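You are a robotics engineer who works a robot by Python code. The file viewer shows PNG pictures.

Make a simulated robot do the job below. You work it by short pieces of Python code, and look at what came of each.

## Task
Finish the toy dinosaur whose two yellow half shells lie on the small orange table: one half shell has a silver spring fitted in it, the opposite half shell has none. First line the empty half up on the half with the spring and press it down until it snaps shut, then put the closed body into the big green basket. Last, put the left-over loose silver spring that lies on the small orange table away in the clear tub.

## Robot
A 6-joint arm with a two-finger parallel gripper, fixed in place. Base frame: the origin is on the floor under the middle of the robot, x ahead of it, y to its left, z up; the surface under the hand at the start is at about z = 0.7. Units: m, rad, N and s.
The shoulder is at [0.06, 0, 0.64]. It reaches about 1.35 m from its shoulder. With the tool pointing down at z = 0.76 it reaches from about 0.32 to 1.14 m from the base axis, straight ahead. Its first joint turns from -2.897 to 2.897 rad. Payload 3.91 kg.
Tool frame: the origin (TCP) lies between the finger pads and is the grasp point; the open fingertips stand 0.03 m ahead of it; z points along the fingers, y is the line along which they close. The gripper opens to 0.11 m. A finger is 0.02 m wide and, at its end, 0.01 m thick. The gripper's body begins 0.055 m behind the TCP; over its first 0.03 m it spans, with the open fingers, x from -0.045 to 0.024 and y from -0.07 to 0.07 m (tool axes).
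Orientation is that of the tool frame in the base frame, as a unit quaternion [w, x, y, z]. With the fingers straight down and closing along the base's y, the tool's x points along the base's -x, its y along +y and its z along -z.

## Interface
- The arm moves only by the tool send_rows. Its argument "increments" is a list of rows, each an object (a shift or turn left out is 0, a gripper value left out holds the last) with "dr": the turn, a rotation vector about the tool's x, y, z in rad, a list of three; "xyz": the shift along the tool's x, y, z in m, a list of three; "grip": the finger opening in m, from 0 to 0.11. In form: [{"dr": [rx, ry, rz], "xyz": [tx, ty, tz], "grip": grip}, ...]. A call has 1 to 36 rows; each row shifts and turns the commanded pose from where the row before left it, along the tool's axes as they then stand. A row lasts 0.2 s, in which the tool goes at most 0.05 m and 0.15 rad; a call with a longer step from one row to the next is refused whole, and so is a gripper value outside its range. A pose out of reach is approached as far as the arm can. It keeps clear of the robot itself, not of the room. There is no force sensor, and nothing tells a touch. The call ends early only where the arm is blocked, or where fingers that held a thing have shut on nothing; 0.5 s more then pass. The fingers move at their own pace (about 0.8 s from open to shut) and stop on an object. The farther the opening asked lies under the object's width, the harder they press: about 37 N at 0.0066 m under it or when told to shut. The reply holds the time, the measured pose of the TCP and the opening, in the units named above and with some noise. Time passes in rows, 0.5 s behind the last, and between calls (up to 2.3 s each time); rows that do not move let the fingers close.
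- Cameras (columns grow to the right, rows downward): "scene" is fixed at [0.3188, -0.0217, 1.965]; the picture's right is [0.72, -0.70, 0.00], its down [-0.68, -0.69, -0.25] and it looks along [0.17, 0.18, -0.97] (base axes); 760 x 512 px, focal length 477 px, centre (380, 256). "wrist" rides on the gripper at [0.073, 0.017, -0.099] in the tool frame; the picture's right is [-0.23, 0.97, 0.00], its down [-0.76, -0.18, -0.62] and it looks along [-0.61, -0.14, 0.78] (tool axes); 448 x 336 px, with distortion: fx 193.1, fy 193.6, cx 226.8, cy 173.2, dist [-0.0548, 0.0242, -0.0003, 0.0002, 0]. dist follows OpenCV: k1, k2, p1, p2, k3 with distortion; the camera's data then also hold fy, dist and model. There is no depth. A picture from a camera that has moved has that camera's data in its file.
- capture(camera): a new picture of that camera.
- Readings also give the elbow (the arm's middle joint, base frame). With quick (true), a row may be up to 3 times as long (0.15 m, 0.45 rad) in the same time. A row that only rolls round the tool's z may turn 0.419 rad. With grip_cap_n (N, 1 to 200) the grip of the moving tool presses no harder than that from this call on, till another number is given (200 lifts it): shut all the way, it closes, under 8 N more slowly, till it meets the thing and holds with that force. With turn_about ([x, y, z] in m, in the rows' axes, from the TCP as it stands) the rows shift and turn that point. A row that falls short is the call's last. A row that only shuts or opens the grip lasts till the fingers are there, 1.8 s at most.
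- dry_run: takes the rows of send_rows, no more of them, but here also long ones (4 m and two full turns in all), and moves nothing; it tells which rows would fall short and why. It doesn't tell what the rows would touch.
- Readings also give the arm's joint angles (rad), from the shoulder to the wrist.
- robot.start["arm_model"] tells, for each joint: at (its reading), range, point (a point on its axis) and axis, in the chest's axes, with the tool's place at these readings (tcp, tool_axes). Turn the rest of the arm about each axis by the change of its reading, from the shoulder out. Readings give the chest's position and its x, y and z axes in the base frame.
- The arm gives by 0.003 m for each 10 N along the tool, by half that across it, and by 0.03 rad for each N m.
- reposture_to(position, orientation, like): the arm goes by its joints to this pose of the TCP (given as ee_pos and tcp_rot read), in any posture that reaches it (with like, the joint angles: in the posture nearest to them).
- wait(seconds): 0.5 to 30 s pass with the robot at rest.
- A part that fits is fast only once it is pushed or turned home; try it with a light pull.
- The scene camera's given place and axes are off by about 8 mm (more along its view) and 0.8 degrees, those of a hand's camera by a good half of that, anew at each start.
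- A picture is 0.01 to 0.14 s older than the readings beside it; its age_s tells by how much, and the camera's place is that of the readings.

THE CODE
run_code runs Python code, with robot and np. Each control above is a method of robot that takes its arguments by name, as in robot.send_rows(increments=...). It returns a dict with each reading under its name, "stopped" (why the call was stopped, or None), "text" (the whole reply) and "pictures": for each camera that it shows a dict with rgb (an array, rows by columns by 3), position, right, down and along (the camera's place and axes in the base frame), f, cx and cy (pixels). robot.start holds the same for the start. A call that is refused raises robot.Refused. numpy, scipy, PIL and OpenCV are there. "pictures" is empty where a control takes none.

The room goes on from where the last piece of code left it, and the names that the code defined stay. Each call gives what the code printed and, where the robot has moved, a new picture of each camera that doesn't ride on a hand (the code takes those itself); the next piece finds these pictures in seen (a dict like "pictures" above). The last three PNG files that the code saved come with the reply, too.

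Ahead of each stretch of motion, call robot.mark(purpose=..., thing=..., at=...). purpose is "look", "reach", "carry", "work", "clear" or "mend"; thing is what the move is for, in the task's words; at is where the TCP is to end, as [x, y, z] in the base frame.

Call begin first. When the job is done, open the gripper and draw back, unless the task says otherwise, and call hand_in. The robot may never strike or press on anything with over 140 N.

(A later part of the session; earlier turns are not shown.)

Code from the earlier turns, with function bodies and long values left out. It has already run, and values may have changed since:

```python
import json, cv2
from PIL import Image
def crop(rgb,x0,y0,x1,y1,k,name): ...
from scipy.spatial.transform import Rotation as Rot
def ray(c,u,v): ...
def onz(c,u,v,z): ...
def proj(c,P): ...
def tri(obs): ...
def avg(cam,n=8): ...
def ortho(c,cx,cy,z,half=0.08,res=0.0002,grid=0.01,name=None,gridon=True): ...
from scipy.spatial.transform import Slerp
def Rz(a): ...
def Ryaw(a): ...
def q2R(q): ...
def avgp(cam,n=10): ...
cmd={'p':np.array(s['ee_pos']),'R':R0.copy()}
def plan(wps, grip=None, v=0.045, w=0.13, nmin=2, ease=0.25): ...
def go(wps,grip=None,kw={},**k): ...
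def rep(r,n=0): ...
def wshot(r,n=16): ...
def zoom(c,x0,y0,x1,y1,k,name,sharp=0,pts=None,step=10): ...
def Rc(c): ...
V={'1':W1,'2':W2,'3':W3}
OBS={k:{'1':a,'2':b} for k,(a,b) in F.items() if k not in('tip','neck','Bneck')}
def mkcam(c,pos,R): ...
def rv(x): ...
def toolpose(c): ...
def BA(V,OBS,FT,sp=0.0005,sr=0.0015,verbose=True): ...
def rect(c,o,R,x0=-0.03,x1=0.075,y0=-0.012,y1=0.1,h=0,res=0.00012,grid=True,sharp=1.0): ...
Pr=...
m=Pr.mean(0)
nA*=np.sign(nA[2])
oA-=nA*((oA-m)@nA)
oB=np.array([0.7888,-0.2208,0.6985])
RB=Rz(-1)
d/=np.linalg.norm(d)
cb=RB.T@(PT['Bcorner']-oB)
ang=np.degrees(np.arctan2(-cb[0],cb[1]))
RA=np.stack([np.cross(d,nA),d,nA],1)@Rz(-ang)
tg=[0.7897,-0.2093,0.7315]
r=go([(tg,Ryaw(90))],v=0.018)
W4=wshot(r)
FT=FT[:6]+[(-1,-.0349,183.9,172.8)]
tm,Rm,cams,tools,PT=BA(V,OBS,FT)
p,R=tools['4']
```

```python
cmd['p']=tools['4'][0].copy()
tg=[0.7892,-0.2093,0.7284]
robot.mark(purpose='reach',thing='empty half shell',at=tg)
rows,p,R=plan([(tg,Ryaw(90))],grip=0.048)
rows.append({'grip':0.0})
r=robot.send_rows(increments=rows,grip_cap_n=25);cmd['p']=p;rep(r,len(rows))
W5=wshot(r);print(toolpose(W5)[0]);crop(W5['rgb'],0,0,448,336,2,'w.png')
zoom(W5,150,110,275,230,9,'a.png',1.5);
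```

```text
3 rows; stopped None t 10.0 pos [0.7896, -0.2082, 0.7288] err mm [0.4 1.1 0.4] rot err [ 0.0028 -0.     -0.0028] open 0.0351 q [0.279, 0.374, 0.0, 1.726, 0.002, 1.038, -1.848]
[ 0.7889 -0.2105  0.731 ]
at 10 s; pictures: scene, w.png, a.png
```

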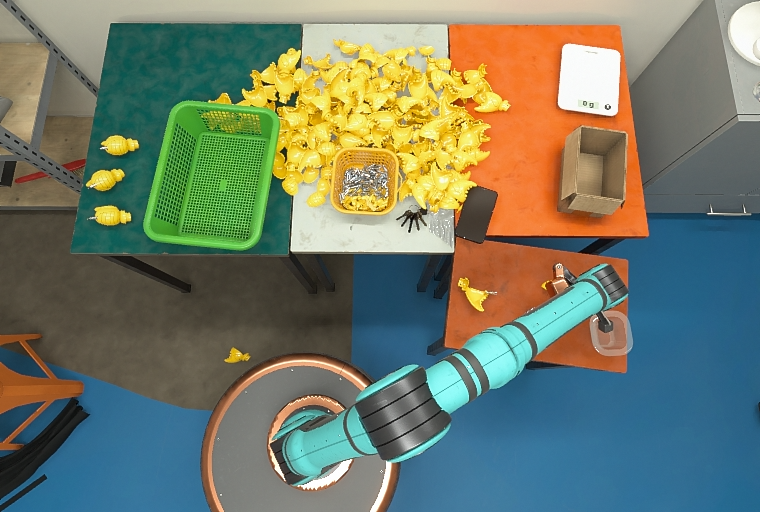

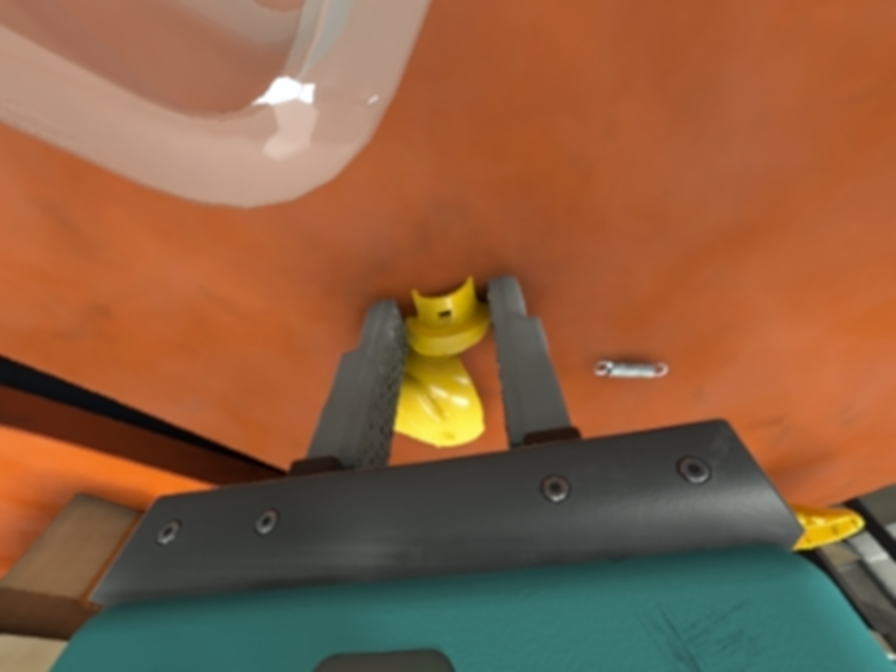

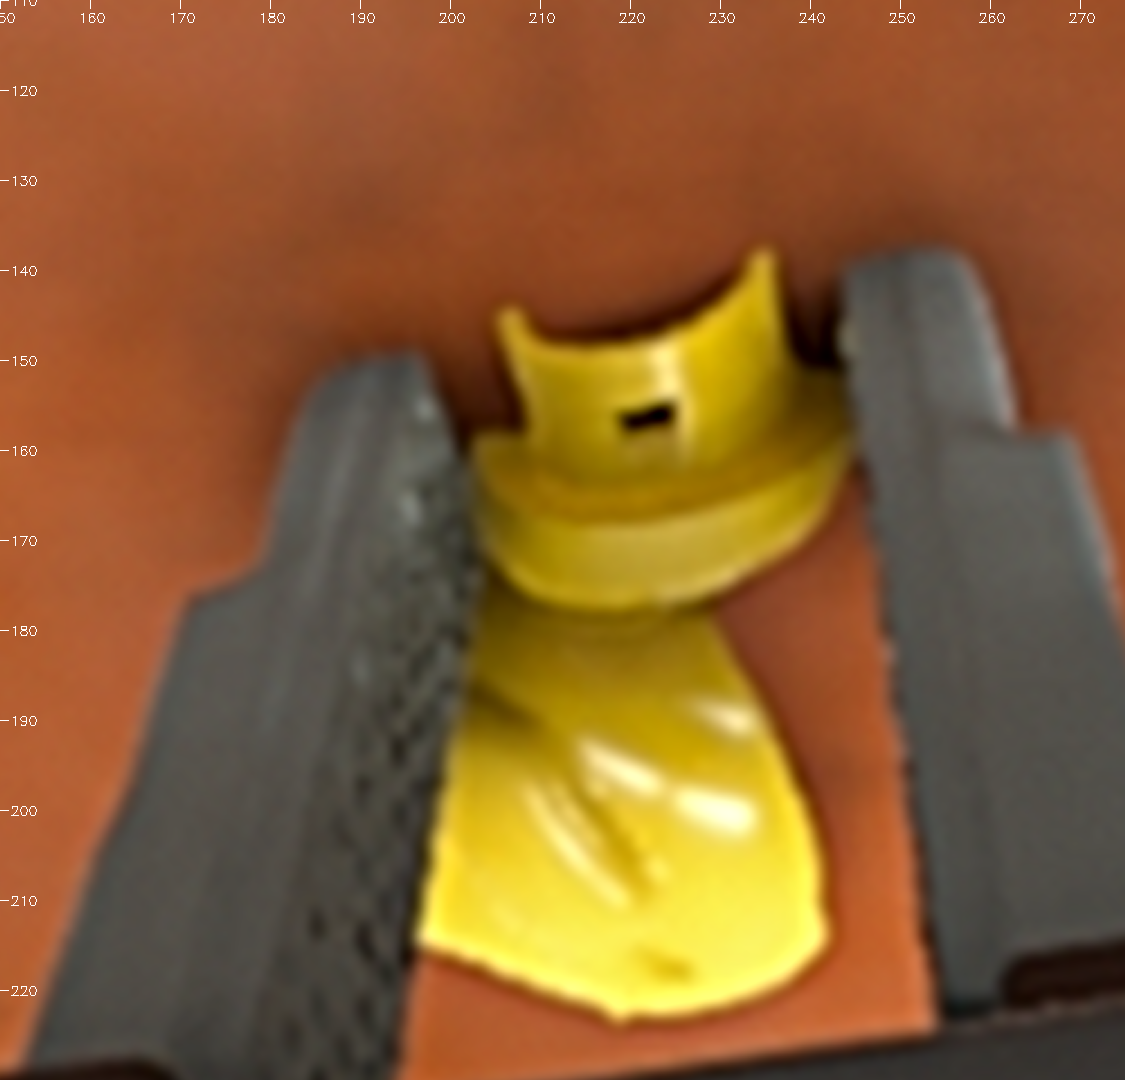

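```python
def track(a,b,uv,h=6,guess=(0,0),search=7,up=8):
    def patch(c,u,v,h):
        M=np.array([[1/up,0,u-h],[0,1/up,v-h]],float)
        return cv2.warpAffine(c['rgb'].astype(np.float32),M,(2*h*up+1,2*h*up+1),flags=cv2.INTER_CUBIC|cv2.WARP_INVERSE_MAP)
    T=patch(a,*uv,h);I=patch(b,uv[0]+guess[0],uv[1]+guess[1],h+search)
    m=cv2.matchTemplate(I,T,cv2.TM_CCOEFF_NORMED);_,mx,_,l=cv2.minMaxLoc(m)
    return (uv[0]+guess[0]+l[0]/up-search,uv[1]+guess[1]+l[1]/up-search),round(mx,3)
V['5']=W5
for k in('Beye','Btube','Btube2','Bc3','Bdent','L1'):
    uv,q=track(W4,W5,OBS[k]['4'],h=4,guess=(0.5,3),search=3);print(k,OBS[k]['4'],uv,q);OBS[k]['5']=uv
print(track(W4,W5,(428,259),h=6),track(W4,W5,(124,97),h=10),track(W4,W5,(185,62),h=10),track(W4,W5,(42,245),h=8))
zoom(W5,290,165,345,200,18,'b.png',1.5,step=5)
OBS['L2']['5']=(300.7,184)
FT+= [(1,-.0176,196.3,149.2),(1,.0176,243.4,139.2)]
tm,Rm,cams,tools,PT=BA(V,OBS,FT,sp=0.0008)
p,R=tools['5'];print(Rot.from_matrix(R@Ryaw(90).T).as_rotvec())
for k in PT:
    if k[0]=='B':print(k,R.T@(PT[k]-p)*1e3)
```

```text
Beye (221.1, 152.5) (221.975, 156.5) 0.979
Btube (234.6, 133.8) (235.1, 136.925) 0.935
Btube2 (205.6, 140.5) (206.1, 144.0) 0.969
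Bc3 (241.8, 211.3) (242.175, 214.3) 0.999
Bdent (224, 214.2) (224.5, 217.575) 0.974
L1 (329.5, 182.3) (329.5, 184.675) 0.936
((428.5, 260.5), 0.979) ((122.5, 102.875), 0.999) ((184.0, 67.375), 0.999) ((41.125, 247.75), 0.996)
cost 46.13789763941024 78
mount [ 0.006   0.0049  0.0041  0.0009 -0.0022  0.0019  0.0001 -0.0001] sd [0.0006 0.0007 0.0009 0.004  0.0046 0.0028 0.0001 0.0007]
1 [-0.0007 -0.0004 -0.0002 -0.0005 -0.0004  0.0003] [ 0.6535 -0.0381  0.7971]
2 [-0.0001 -0.0008  0.0001  0.0002  0.     -0.0003] [ 0.7317 -0.1084  0.7881]
3 [ 0.0009  0.0004  0.0008  0.0004  0.0004 -0.0011] [ 0.7874 -0.2074  0.7802]
4 [-0.0006  0.0004 -0.0005 -0.0001  0.0001  0.0001] [ 0.7897 -0.2079  0.7321]
5 [ 0.0006  0.0003 -0.0002 -0.0001 -0.      0.0002] [ 0.7895 -0.2103  0.7308]
finger res [-0.6028  0.0702 -0.0971  0.0525  0.2379 -0.2428  0.2423 -0.1561  0.5512
  0.0398 -0.5799 -0.0771  0.4912 -0.0151  0.4495 -0.0549 -0.5121  0.3879]
Aeye [0.6412 0.0093 0.7091] [0.0008 0.0014 0.0021] [0.3, 0.2]
s3 [ 0.6246 -0.0317  0.7294] [0.0007 0.001  0.0017] [0.1, 0.1]
s2 [ 0.6197 -0.0494  0.7329] [0.0007 0.0009 0.0015] [0.1, 0.4, 0.6]
s1 [ 0.62   -0.0673  0.7358] [0.0006 0.0008 0.0014] [0.2, 0.2, 0.3]
s5 [ 0.6392 -0.0537  0.7276] [0.0007 0.0009 0.0016] [0.8, 0.6]
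s4 [ 0.6268 -0.0683  0.7341] [0.0006 0.0008 0.0015] [0.3, 0.2]
post [ 0.6693 -0.0488  0.7245] [0.0007 0.0009 0.0017] [0.4, 0.3]
loop [ 0.6841 -0.0695  0.7198] [0.0008 0.0008 0.0016] [0.1, 0.1]
tubefar [0.6504 0.0218 0.7147] [0.0009 0.0015 0.0021] [0.2, 0.2]
tubenear [0.6317 0.0114 0.7215] [0.0008 0.0014 0.002 ] [0.2, 0.2]
collarfar [0.6615 0.013  0.7128] [0.0009 0.0014 0.0021] [0.2, 0.2]
L1 [ 0.7061 -0.1596  0.7023] [0.0005 0.0007 0.0011] [0.4, 0.2, 0.2, 0.2, 0.1]
L2 [ 0.7308 -0.1663  0.7019] [0.0006 0.0007 0.0011] [0.1, 0.2, 0.2]
Beye [ 0.7889 -0.2146  0.7097] [0.0006 0.0006 0.0012] [0.2, 0.2, 0.2, 0.2, 0.3]
Btube [ 0.7775 -0.221   0.698 ] [0.0006 0.0006 0.0013] [0.4, 0.0, 0.4, 0.0, 0.6]
Bcollar [ 0.7713 -0.2081  0.6989] [0.0006 0.0006 0.0012] [0.4, 0.4, 0.3, 0.4]
Bcorner [ 0.7883 -0.1423  0.7018] [0.0017 0.0008 0.0021] [0.1, 0.1]
Aarchneck [ 0.6497 -0.0078  0.7067] [0.0008 0.0012 0.002 ] [0.1, 0.1]
Acorner [ 0.6721 -0.0576  0.7161] [0.0008 0.0009 0.0017] [0.5, 0.4]
Btube2 [ 0.7999 -0.2204  0.6977] [0.0011 0.002  0.0042] [0.3, 0.2, 0.1]
Bcollar2 [ 0.8065 -0.2085  0.6977] [0.0014 0.0025 0.0046] [0.1, 0.1]
Bc3 [ 0.7866 -0.1461  0.7082] [0.0007 0.0031 0.003 ] [0.1, 0.2, 0.2]
Btip [ 0.8475 -0.1424  0.7004] [0.0008 0.0009 0.0013] [0.0, 0.5, 0.9]
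Bdent [ 0.7994 -0.1625  0.7223] [0.0009 0.0026 0.0025] [0.2, 0.2, 0.2]
[-0.     -0.0011 -0.0028]
Beye [ 4.3635  0.6503 21.1541]
Btube [10.8069 12.0338 32.7712]
Bcollar [-2.1348 18.2554 31.9358]
Bcorner [-67.9952   1.4242  28.9801]
Btube2 [ 10.1495 -10.3648  33.1136]
Bcollar2 [ -1.7636 -16.9354  33.1834]
Bc3 [-64.1238   3.1675  22.6233]
Btip [-67.9952 -57.7851  30.5323]
Bdent [-47.7624  -9.7717   8.5355]
at 10 s; pictures: b.png
```

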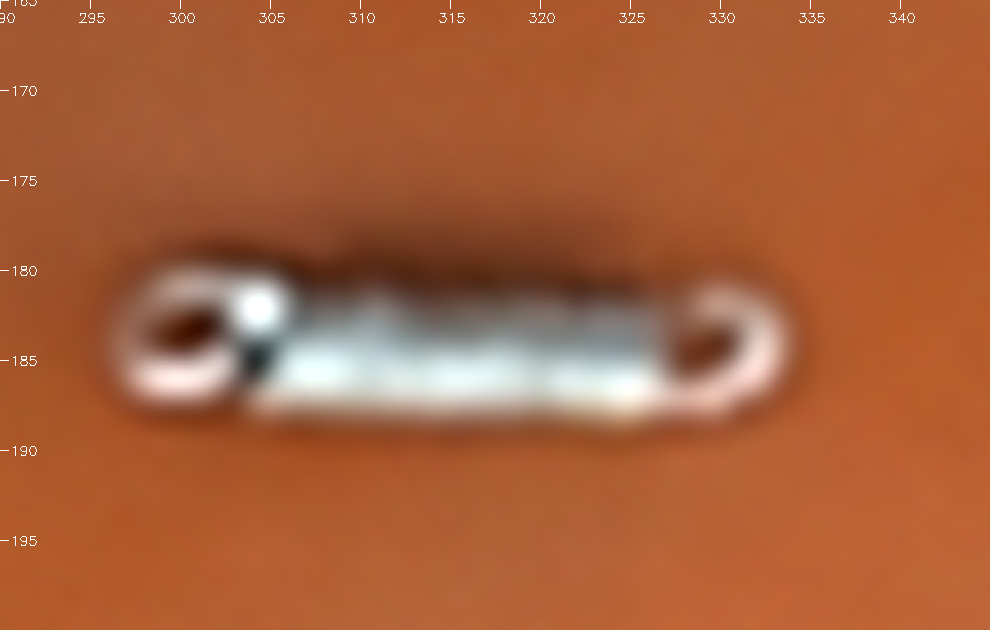

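```python
p5,R5=tools['5'];oBt=R5.T@(oB-p5);RBt=R5.T@RB;print(oBt,RBt)
oA1=oA+RA@np.array([-0.00085,-0.0012,0])+np.array([0,0.0002,-0.0008]);RA1=RA@Rz(3.8)
def tool_at(off,oA_=None,RA_=None):
    oA_=oA1 if oA_ is None else oA_;RA_=RA1 if RA_ is None else RA_
    R=RA_@RBt.T;return oA_+RA_@np.array(off)-R@oBt,R
print(tool_at([0,0.07,0.045]),tool_at([0,0,0]))
tg=[0.787,-0.204,0.756]
robot.mark(purpose='carry',thing='empty half shell',at=tg)
r=go([(tg,Ryaw(87))],v=0.015)
W6=wshot(r);print(toolpose(W6)[0]);crop(W6['rgb'],0,0,448,336,2,'w.png')
zoom(W6,150,110,275,230,9,'a.png',1.5)
def slip(W):
    for k in('Beye','Btube','Btube2','Bc3','Bdent'):
        uv,q=track(W5,W,OBS[k]['5'],h=4,search=4);print(k,np.array(uv)-OBS[k]['5'],q)
slip(W6)
```

```text
[0.0105 0.0007 0.0323] [[ 0.0147 -0.9999 -0.    ]
 [-0.9999 -0.0147 -0.0011]
 [ 0.0011  0.     -1.    ]]
(array([ 0.6948, -0.0443,  0.7934]), array([[-0.4387,  0.8616, -0.2556],
       [ 0.8985,  0.4158, -0.1404],
       [-0.0147, -0.2912, -0.9565]])) (array([0.6535, 0.0127, 0.749 ]), array([[-0.4387,  0.8616, -0.2556],
       [ 0.8985,  0.4158, -0.1404],
       [-0.0147, -0.2912, -0.9565]]))
3 rows; stopped None t 11.1 pos [0.7882, -0.2027, 0.7567] err mm [1.2 1.3 0.7] rot err [0.0015 0.0014 0.0071] open 0.0351 q [0.272, 0.351, 0.0, 1.709, 0.002, 1.08, -1.796]
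[ 0.7871 -0.2036  0.755 ]
Beye [-0.125  0.125] 0.982
Btube [0.125 0.   ] 0.934
Btube2 [-0.125  0.   ] 0.897
Bc3 [ 0.125 -0.25 ] 0.997
Bdent [0.125 0.   ] 0.974
at 11 s; pictures: scene, w.png, a.png
```

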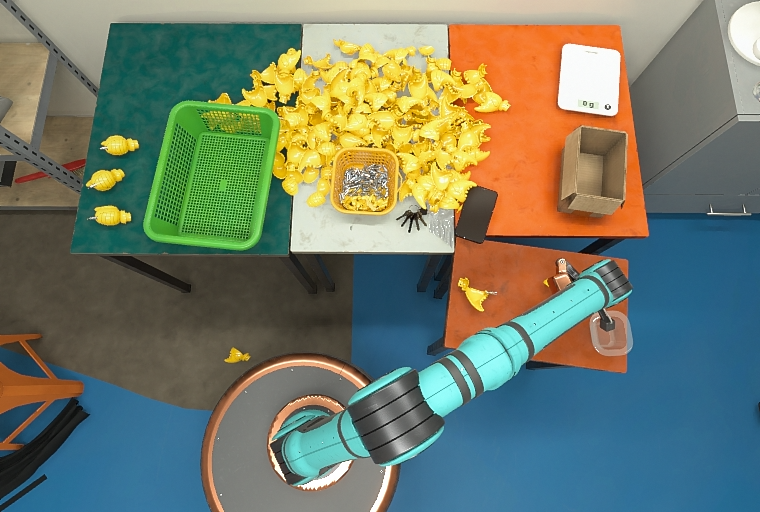

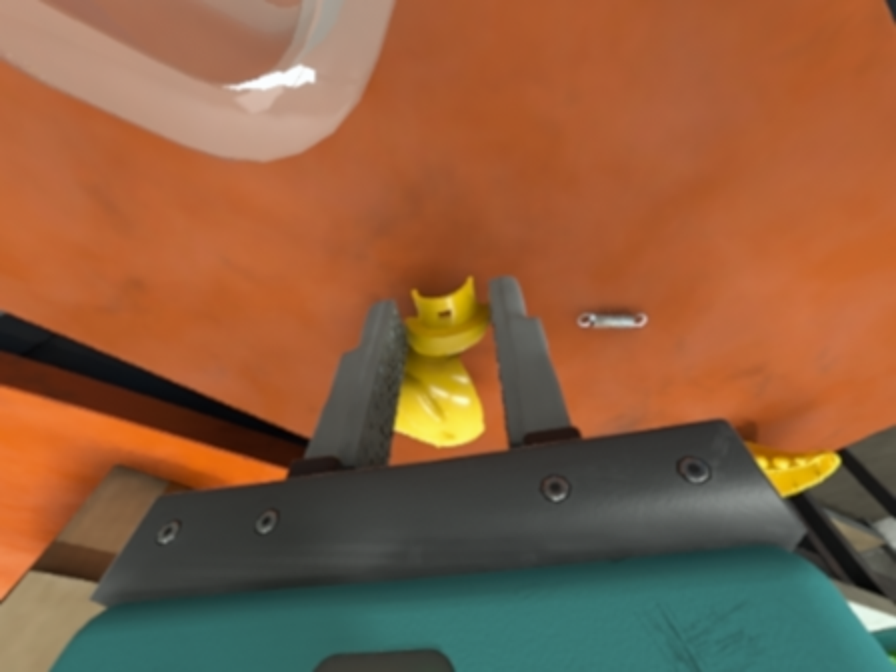

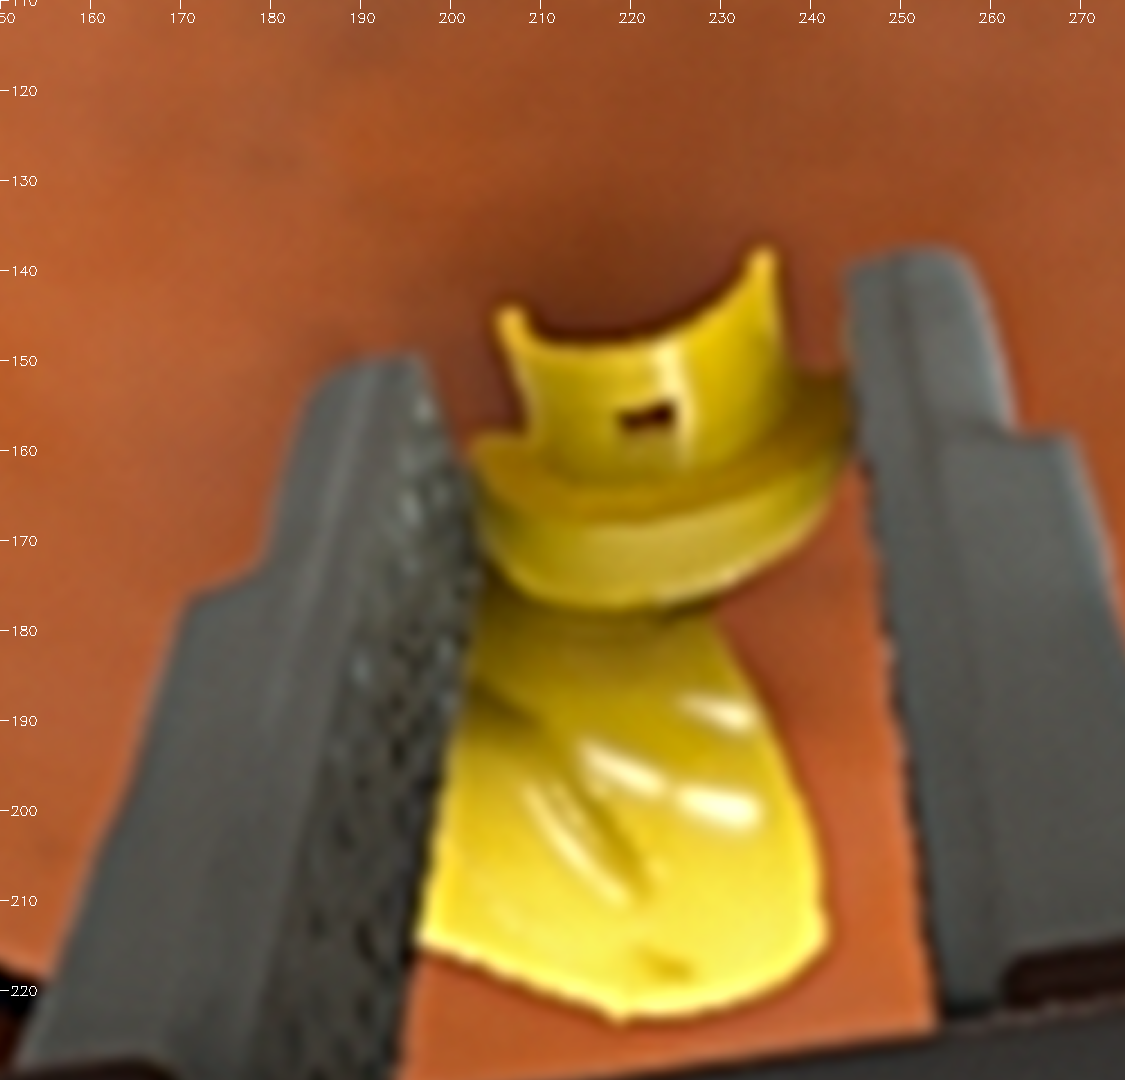

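```python
p,R=tool_at([0,0.06,0.045])
mid=np.array([0.762,-0.16,0.783]);Rmid=Slerp([0,1],Rot.from_matrix([cmd['R'],R]))(0.3).as_matrix()
rows,_,_=plan([(mid,Rmid),(p,R)]);print(robot.dry_run(increments=rows)['text'])
robot.mark(purpose='carry',thing='empty half shell',at=p.tolist())
r=go([(mid,Rmid),(p,R)])
W7=wshot(r);print(toolpose(W7)[0],p);crop(W7['rgb'],0,0,448,336,2,'w.png');slip(W7)
zoom(W7,140,20,265,150,8,'a.png',1.5);
```

```text
every row is in reach
22 rows; stopped None t 15.8 pos [0.691, -0.0327, 0.7922] err mm [ 0.4451  2.545  -0.9947] rot err [ 0.0019 -0.0032 -0.0005] open 0.0351 q [0.007, 0.22, 0.0, 1.84, -0.143, 1.337, 1.164]
[ 0.6915 -0.034   0.7932] [ 0.6906 -0.0352  0.7932]
Beye [0. 0.] 0.822
Btube [ 0.   -0.25] 0.924
Btube2 [-0.125  0.125] 0.896
Bc3 [0.125 0.125] 0.995
Bdent [0.75  0.125] 0.764
at 16 s; pictures: scene, w.png, a.png
```

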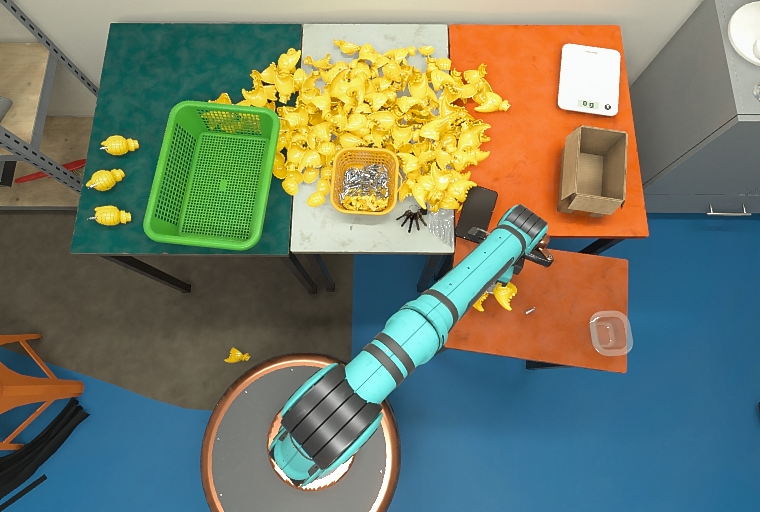

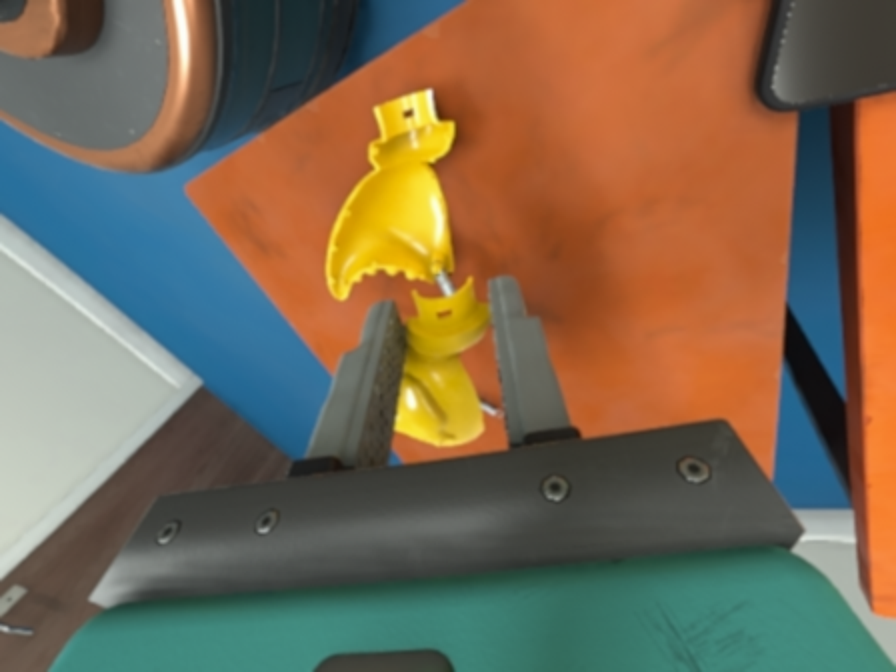

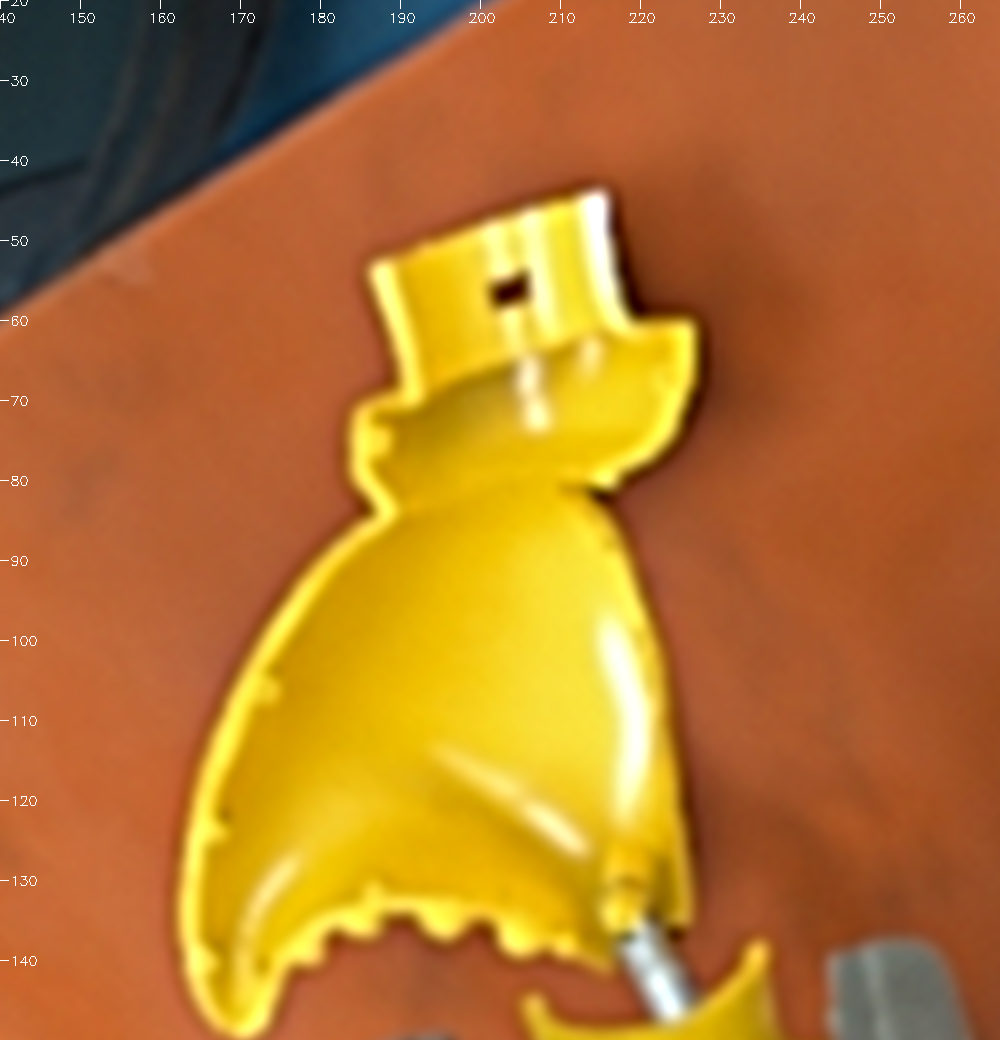

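```python
V['7']=W7;V['6']=W6
for k,uv in {'Aeye':(203.8,56.3),'tubefar':(214.3,44.7),'tubenear':(187.5,53.5),'collarfar':(225.8,61.2),'s3':(173,105.8),'s2':(166.6,123.7),'s1':(165.4,140.5),'s5':(187,132),'post':(217.8,133.8),'s4':(172.5,141.5)}.items():OBS[k]['7']=uv
OBS['Aneck']={'1':(258,125.5),'2':(381,108.7),'7':(188.5,84)}
OBS['Atooth0']={'1':(199.3,124),'2':(315.8,101.5),'7':(210.5,138)}
for k in('L1','L2'):
    g={'L1':(-9,-24),'L2':(-8,-24)}[k];uv,q=track(W5,W6,OBS[k]['5'],h=4,guess=g,search=3);print(k,uv,q);OBS[k]['6']=uv
tm,Rm,cams,tools,PT=BA(V,OBS,FT,sp=0.0008)
Pr=np.array([PT[k] for k in('s1','s2','s3','s4','tubefar','tubenear','collarfar','Aneck')])
m=Pr.mean(0);nA=np.linalg.svd(Pr-m)[2][2];nA*=np.sign(nA[2]);print(nA,(Pr-m)@nA)
oA2=oA1-nA*((oA1-m)@nA);y=RA1[:,1]-nA*(RA1[:,1]@nA);y/=np.linalg.norm(y);RA2=np.stack([np.cross(y,nA),y,nA],1)
for k in PT: print(k,((RB.T@(PT[k]-oB)) if k[0]=='B' else RA2.T@(PT[k]-oA2))*1e3)
Image.fromarray(rect(cams['7'],oA2,RA2)).save('a.png');Image.fromarray(rect(cams['2'],oA2,RA2)).save('b.png');Image.fromarray(rect(cams['3'],oB,RB)).save('c.png')
```

```text
L1 (319.25, 159.675) 0.977
L2 (292.45, 160.0) 0.954
cost 78.08751650454218 108
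mount [ 0.0059  0.0047  0.0038 -0.0003 -0.0008  0.0006  0.0001 -0.0002] sd [0.0006 0.0006 0.0008 0.0032 0.0043 0.0024 0.0001 0.0007]
1 [-0.0003 -0.001  -0.0001 -0.0003 -0.0001  0.0004] [ 0.6538 -0.0387  0.7972]
2 [-0.0001 -0.001  -0.0002 -0.0004 -0.0004 -0.0004] [ 0.7318 -0.1087  0.7879]
3 [ 0.0007  0.0004  0.001   0.0005  0.0005 -0.0012] [ 0.7872 -0.2074  0.7804]
4 [-0.0008  0.0004 -0.0004 -0.0001  0.0001  0.0001] [ 0.7895 -0.2078  0.7322]
5 [ 0.0004  0.0003 -0.0001 -0.      0.      0.0001] [ 0.7893 -0.2102  0.731 ]
7 [ 0.0001  0.0006 -0.      0.0003 -0.0001  0.0003] [ 0.6916 -0.0334  0.7932]
6 [ 0.     -0.0001 -0.0001 -0.      0.     -0.    ] [ 0.7871 -0.2037  0.755 ]
finger res [-0.5585  0.0352 -0.0855  0.055   0.1872 -0.1881  0.1738 -0.0998  0.6093
  0.0136 -0.5784 -0.0468  0.5145 -0.0082  0.5099 -0.071  -0.4792  0.4001]
Aeye [0.6411 0.0088 0.7091] [0.0006 0.0007 0.0012] [0.4, 0.4, 0.1]
s3 [ 0.6246 -0.0324  0.7297] [0.0006 0.0007 0.0011] [0.3, 0.2, 0.1]
s2 [ 0.6199 -0.0504  0.7338] [0.0005 0.0007 0.001 ] [0.2, 0.3, 0.7, 0.3]
s1 [ 0.6202 -0.0683  0.7369] [0.0005 0.0006 0.001 ] [0.2, 0.1, 0.4, 0.3]
s5 [ 0.6393 -0.055   0.7292] [0.0005 0.0007 0.0011] [1.0, 0.6, 0.5]
s4 [ 0.6269 -0.069   0.7346] [0.0005 0.0006 0.001 ] [0.4, 0.3, 0.2]
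post [ 0.6692 -0.0493  0.7245] [0.0005 0.0006 0.0011] [0.6, 0.4, 0.3]
loop [ 0.6839 -0.0703  0.7205] [0.0006 0.0007 0.0014] [0.0, 0.0]
tubefar [0.6504 0.0208 0.7152] [0.0006 0.0007 0.0012] [0.3, 0.3, 0.2]
tubenear [0.6318 0.0109 0.7214] [0.0006 0.0007 0.0012] [0.3, 0.5, 0.3]
collarfar [0.6613 0.0117 0.7137] [0.0006 0.0007 0.0012] [0.3, 0.3, 0.1]
L1 [ 0.706  -0.16    0.7029] [0.0004 0.0006 0.001 ] [0.3, 0.2, 0.1, 0.2, 0.1, 0.1]
L2 [ 0.7305 -0.1666  0.7026] [0.0005 0.0006 0.001 ] [0.1, 0.2, 0.2, 0.2]
Beye [ 0.7887 -0.2147  0.7101] [0.0005 0.0006 0.0012] [0.2, 0.3, 0.3, 0.2, 0.3]
Btube [ 0.7773 -0.2211  0.6985] [0.0005 0.0005 0.0012] [0.4, 0.1, 0.4, 0.0, 0.6]
Bcollar [ 0.7711 -0.2082  0.6993] [0.0005 0.0006 0.0012] [0.5, 0.3, 0.3, 0.3]
Bcorner [ 0.7878 -0.1426  0.7024] [0.0016 0.0007 0.002 ] [0.1, 0.1]
Aarchneck [ 0.6496 -0.0087  0.7073] [0.0006 0.001  0.0016] [0.2, 0.1]
Acorner [ 0.672  -0.0583  0.7167] [0.0006 0.0008 0.0014] [0.4, 0.3]
Btube2 [ 0.7996 -0.2206  0.6983] [0.0011 0.002  0.0042] [0.3, 0.2, 0.1]
Bcollar2 [ 0.8063 -0.2086  0.6981] [0.0013 0.0024 0.0046] [0.1, 0.1]
Bc3 [ 0.7863 -0.1462  0.7084] [0.0007 0.0031 0.003 ] [0.1, 0.2, 0.2]
Btip [ 0.8471 -0.1426  0.7007] [0.0008 0.0008 0.0013] [0.0, 0.5, 1.0]
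Bdent [ 0.7992 -0.1625  0.7225] [0.0008 0.0026 0.0025] [0.2, 0.2, 0.2]
Aneck [ 0.6349 -0.0116  0.7229] [0.0006 0.0007 0.0012] [1.6, 1.0, 0.3]
Atooth0 [ 0.6632 -0.06    0.7199] [0.0006 0.0007 0.0012] [0.2, 0.9, 1.6]
[0.2433 0.1486 0.9585] [ 0.0004  0.0001  0.     -0.0002  0.0003  0.0002  0.0001 -0.0009]
Aeye [ 1.393   7.9501 -9.6564]
s3 [38.2716 38.6495  0.0097]
s2 [50.7784 53.0486  0.0927]
s1 [58.6111 69.4131  0.4202]
s5 [34.4341 65.4078 -0.2648]
s4 [52.4434 72.8175 -0.1998]
post [ 4.8056 72.874   3.3712]
loop [-0.6789 98.0302 -0.0517]
tubefar [-9.7999  1.2865  0.2959]
tubenear [12.1555  2.3852  0.2065]
collarfar [-16.0147  14.1079   0.0912]
L1 [ 11.3429 187.9556 -24.9205]
L2 [ -7.4039 204.4801 -20.1856]
Beye [-0.2401  6.0776 11.5878]
Btube [-11.5048  -0.5482  -0.013 ]
Bcollar [-17.9273  12.2644   0.8333]
Bcorner [-2.3588 78.2129  3.9301]
Aarchneck [  0.5249  27.3181 -11.9248]
Acorner [ 3.8043 82.0492 -4.7919]
Btube2 [10.8424  0.4085 -0.241 ]
Bcollar2 [17.2443 12.4596 -0.4363]
Bc3 [-3.8118 74.5739  9.9239]
Btip [56.9433 79.1643  2.216 ]
Bdent [ 9.384  58.4296 24.0411]
Aneck [18.9608 24.0795 -0.9162]
Atooth0 [13.0273 79.8226 -4.1795]
at 16 s; pictures: a.png, b.png, c.png
```

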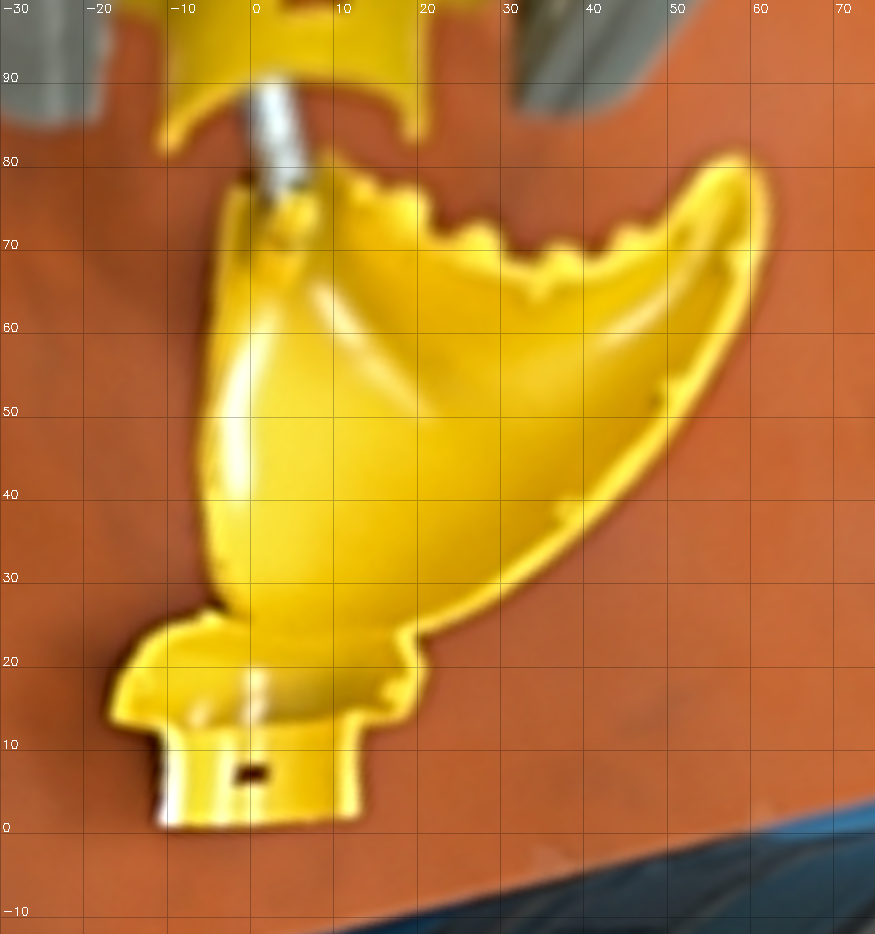

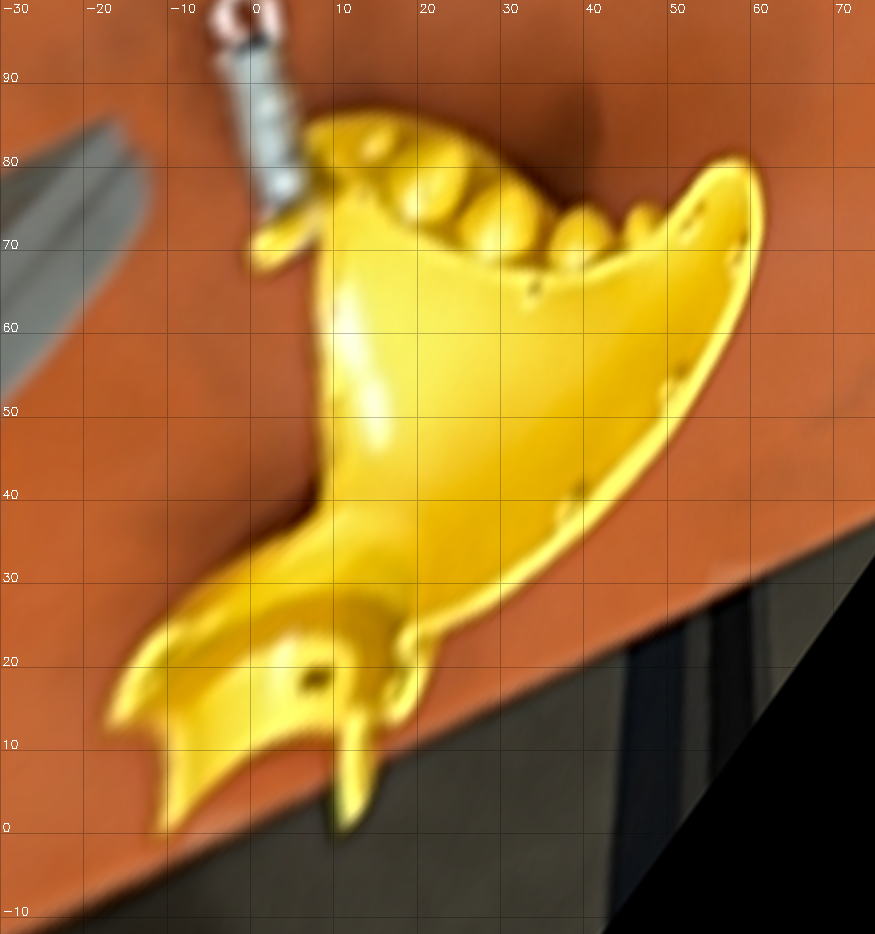

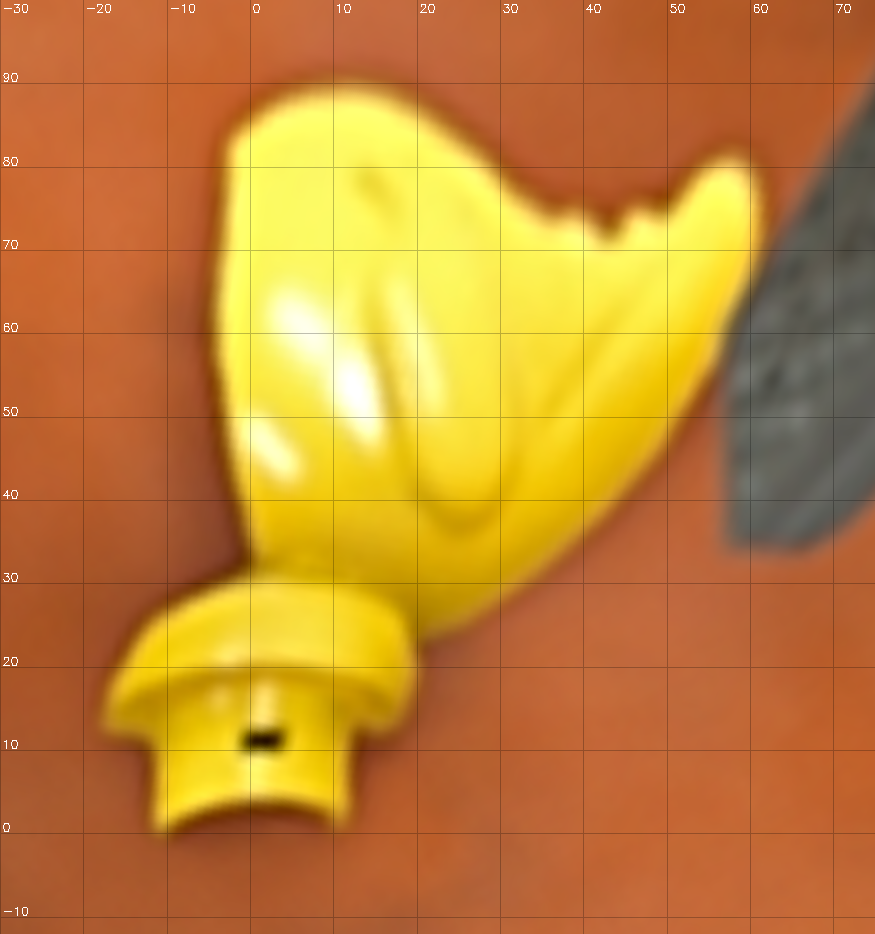

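```python
oB2=oB+[0,0,0.0005];p5,R5=tools['5'];oBt=R5.T@(oB2-p5);RBt=R5.T@RB;print(oBt)
oA1=oA2+RA2@np.array([0.0014,0.0014,0]);RA1=RA2.copy()
p7,R7=tools['7'];print('rot diff',Rot.from_matrix(R7@cmd['R'].T).as_rotvec(),p7-cmd['p'])
cmd['p']=(cmd['p']+p7)/2
wps=[tool_at([0,0.008,0.030]),tool_at([0,0,0.009])]
robot.mark(purpose='carry',thing='empty half shell',at=wps[-1][0].tolist())
r=go(wps,v=0.016)
W8=wshot(r);p,R=toolpose(W8);print('B in A frame',RA1.T@(p+R@oBt-oA1)*1e3,np.degrees(Rot.from_matrix(RA1.T@R@RBt).as_rotvec()));slip(W8)
def camof(c):
    p,R=toolpose(c);return mkcam(c,p+R@tm,R@Rm)
c8=camof(W8)
ks=('tubefar','tubenear','collarfar','Aeye','post','loop');print(dict(zip(ks,proj(c8,[PT[k] for k in ks]))))
crop(W8['rgb'],0,0,448,336,2,'w.png');zoom(W8,160,110,275,230,9,'a.png',1.5,pts=[(proj(c8,[PT[k] for k in ks]),(0,0,255))]);
```

```text
[0.0106 0.0005 0.0319]
rot diff [ 0.0039 -0.0036 -0.0015] [ 0.001   0.0018 -0.    ]
7 rows; stopped None t 17.7 pos [0.6562, 0.0133, 0.7571] err mm [ 1.3142  0.7853 -0.7078] rot err [ 0.0024  0.0035 -0.003 ] open 0.0351 q [-0.065, 0.194, 0.0, 1.948, -0.134, 1.26, 1.243]
B in A frame [-0.5309  0.5442  8.6336] [-0.3071 -0.0764 -0.1694]
Beye [0.5  0.25] 0.813
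Btube [-3.625 -4.   ] 0.522
Btube2 [2.75 4.  ] 0.534
Bc3 [0.25 0.75] 0.838
Bdent [0.625 0.125] 0.78
{'tubefar': array([233.4838, 132.7044]), 'tubenear': array([206.4994, 139.368 ]), 'collarfar': array([244.1403, 145.2577]), 'Aeye': array([221.6746, 136.9933]), 'post': array([233.2188, 201.5223]), 'loop': array([242.6555, 214.1578])}
at 18 s; pictures: scene, w.png, a.png
```

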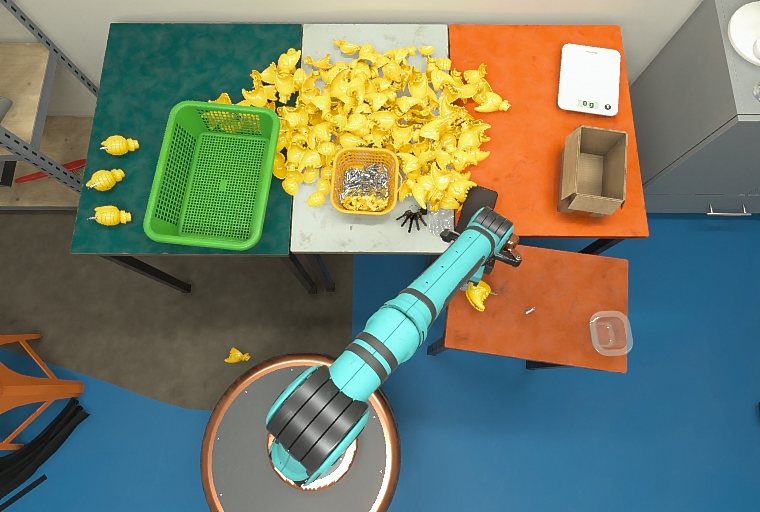

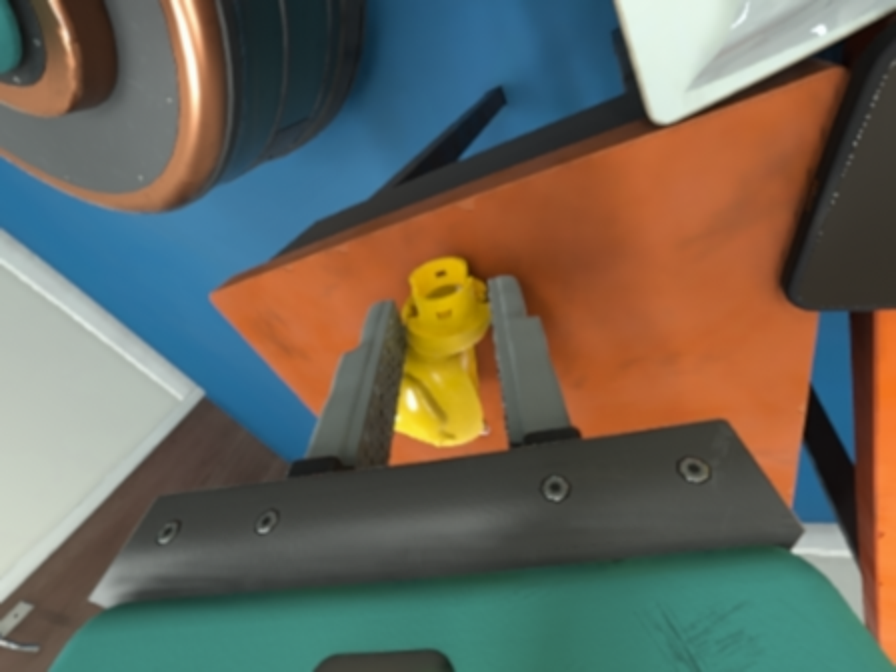

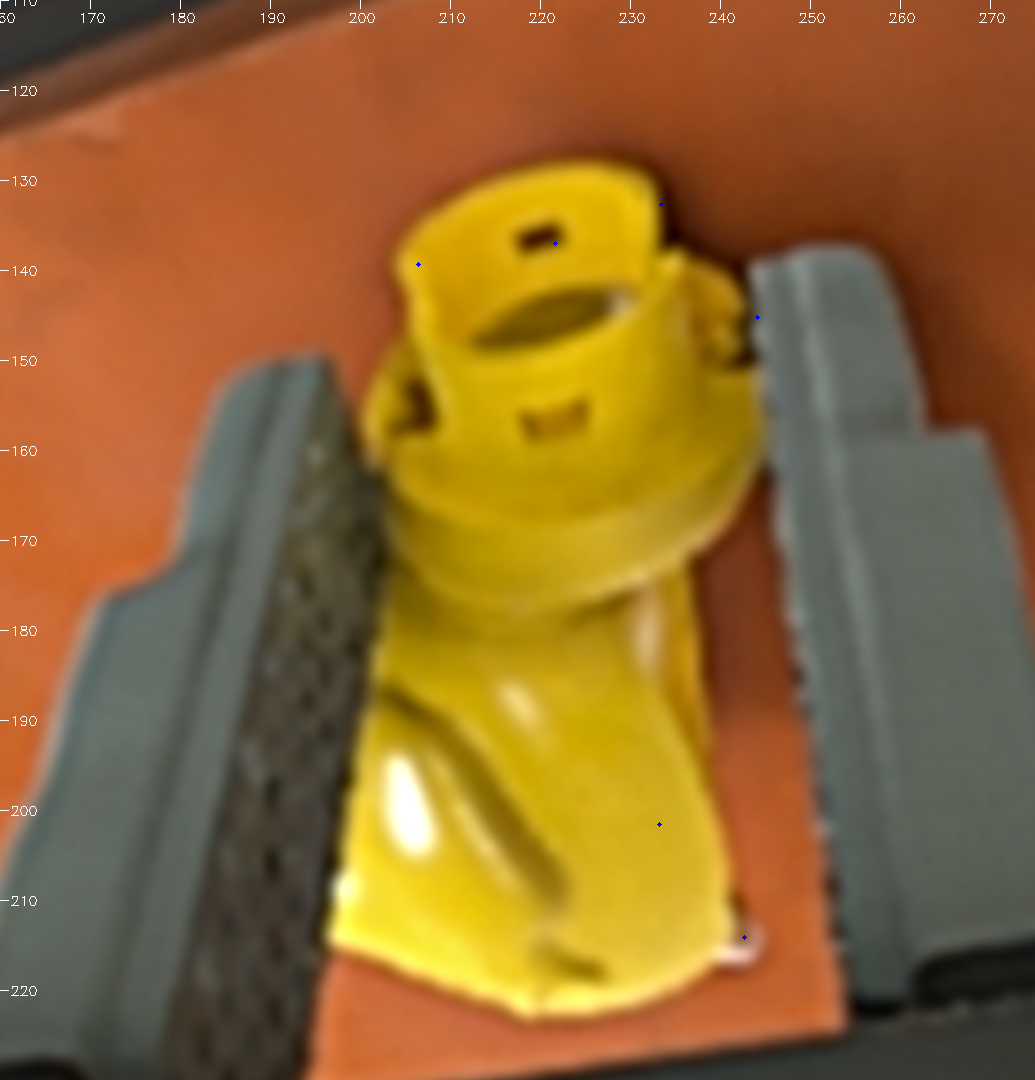

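```python
def blob(c,u,v,h=4):
    g=c['rgb'][int(v)-h:int(v)+h+2,int(u)-h:int(u)+h+2,1].astype(float);w=np.clip(np.median(g)*0.85-g,0,None)
    Y,X=np.mgrid[int(v)-h:int(v)+h+2,int(u)-h:int(u)+h+2];return (X*w).sum()/w.sum(),(Y*w).sum()/w.sum()
print(blob(W8,220,136),blob(W7,203.8,56.3))
V['8']=W8;OBS['Aeye']['8']=blob(W8,220,136);OBS['Aeye']['7']=blob(W7,203.8,56.3)
OBS['tubenear']['8']=(204.9,138.8);OBS['tubefar']['8']=(231.9,132.2);OBS['loop']['8']=(241.3,213.7)
tm,Rm,cams,tools,PT=BA(V,OBS,FT,sp=0.0008,verbose=False)
p5,R5=tools['5'];p8,R8=tools['8'];print(p8-toolpose(W8)[0],p8-cmd['p'],Rot.from_matrix(R8@cmd['R'].T).as_rotvec())
def inA(k,p,R): return RA1.T@(p+R@R5.T@(PT[k]-p5)-oA1)*1e3
for a,b in(('Aeye','Beye'),('tubefar','Btube'),('tubenear','Btube2'),('collarfar','Bcollar')):print(a,RA1.T@(PT[a]-oA1)*1e3,inA(b,p8,R8))
print(inA('Btip',p8,R8))
a=rect(cams['8'],oA1,RA1,-0.03,0.03,-0.015,0.105);b=rect(cams['7'],oA1,RA1,-0.03,0.03,-0.015,0.105)
c=rect(mkcam(W6,tm,Rm),oBt,RBt,-0.03,0.03,-0.015,0.105)
Image.fromarray(np.hstack([a,b,c])).save('a.png')
S8=avg('scene');zoom(S8,450,265,514,325,14,'b.png');
```

```text
(np.float64(219.91082215624044), np.float64(136.46452339510597)) (np.float64(203.65179307055206), np.float64(56.43809895494559))
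[ 0.0009 -0.      0.    ] [ 0.0016 -0.0005 -0.0005] [ 0.0033  0.0028 -0.0043]
Aeye [ 0.4546  6.3963 -9.554 ] [-1.5226  7.2335 19.8089]
tubefar [-10.8598  -0.296    0.3869] [-12.8111   0.5603   8.2129]
tubenear [11.106   0.8035  0.2694] [9.5737 1.4548 8.0326]
collarfar [-17.0933  12.5073   0.1471] [-19.2228  13.4046   9.0041]
[55.8779 80.2214 10.1295]
at 18 s; pictures: a.png, b.png
```

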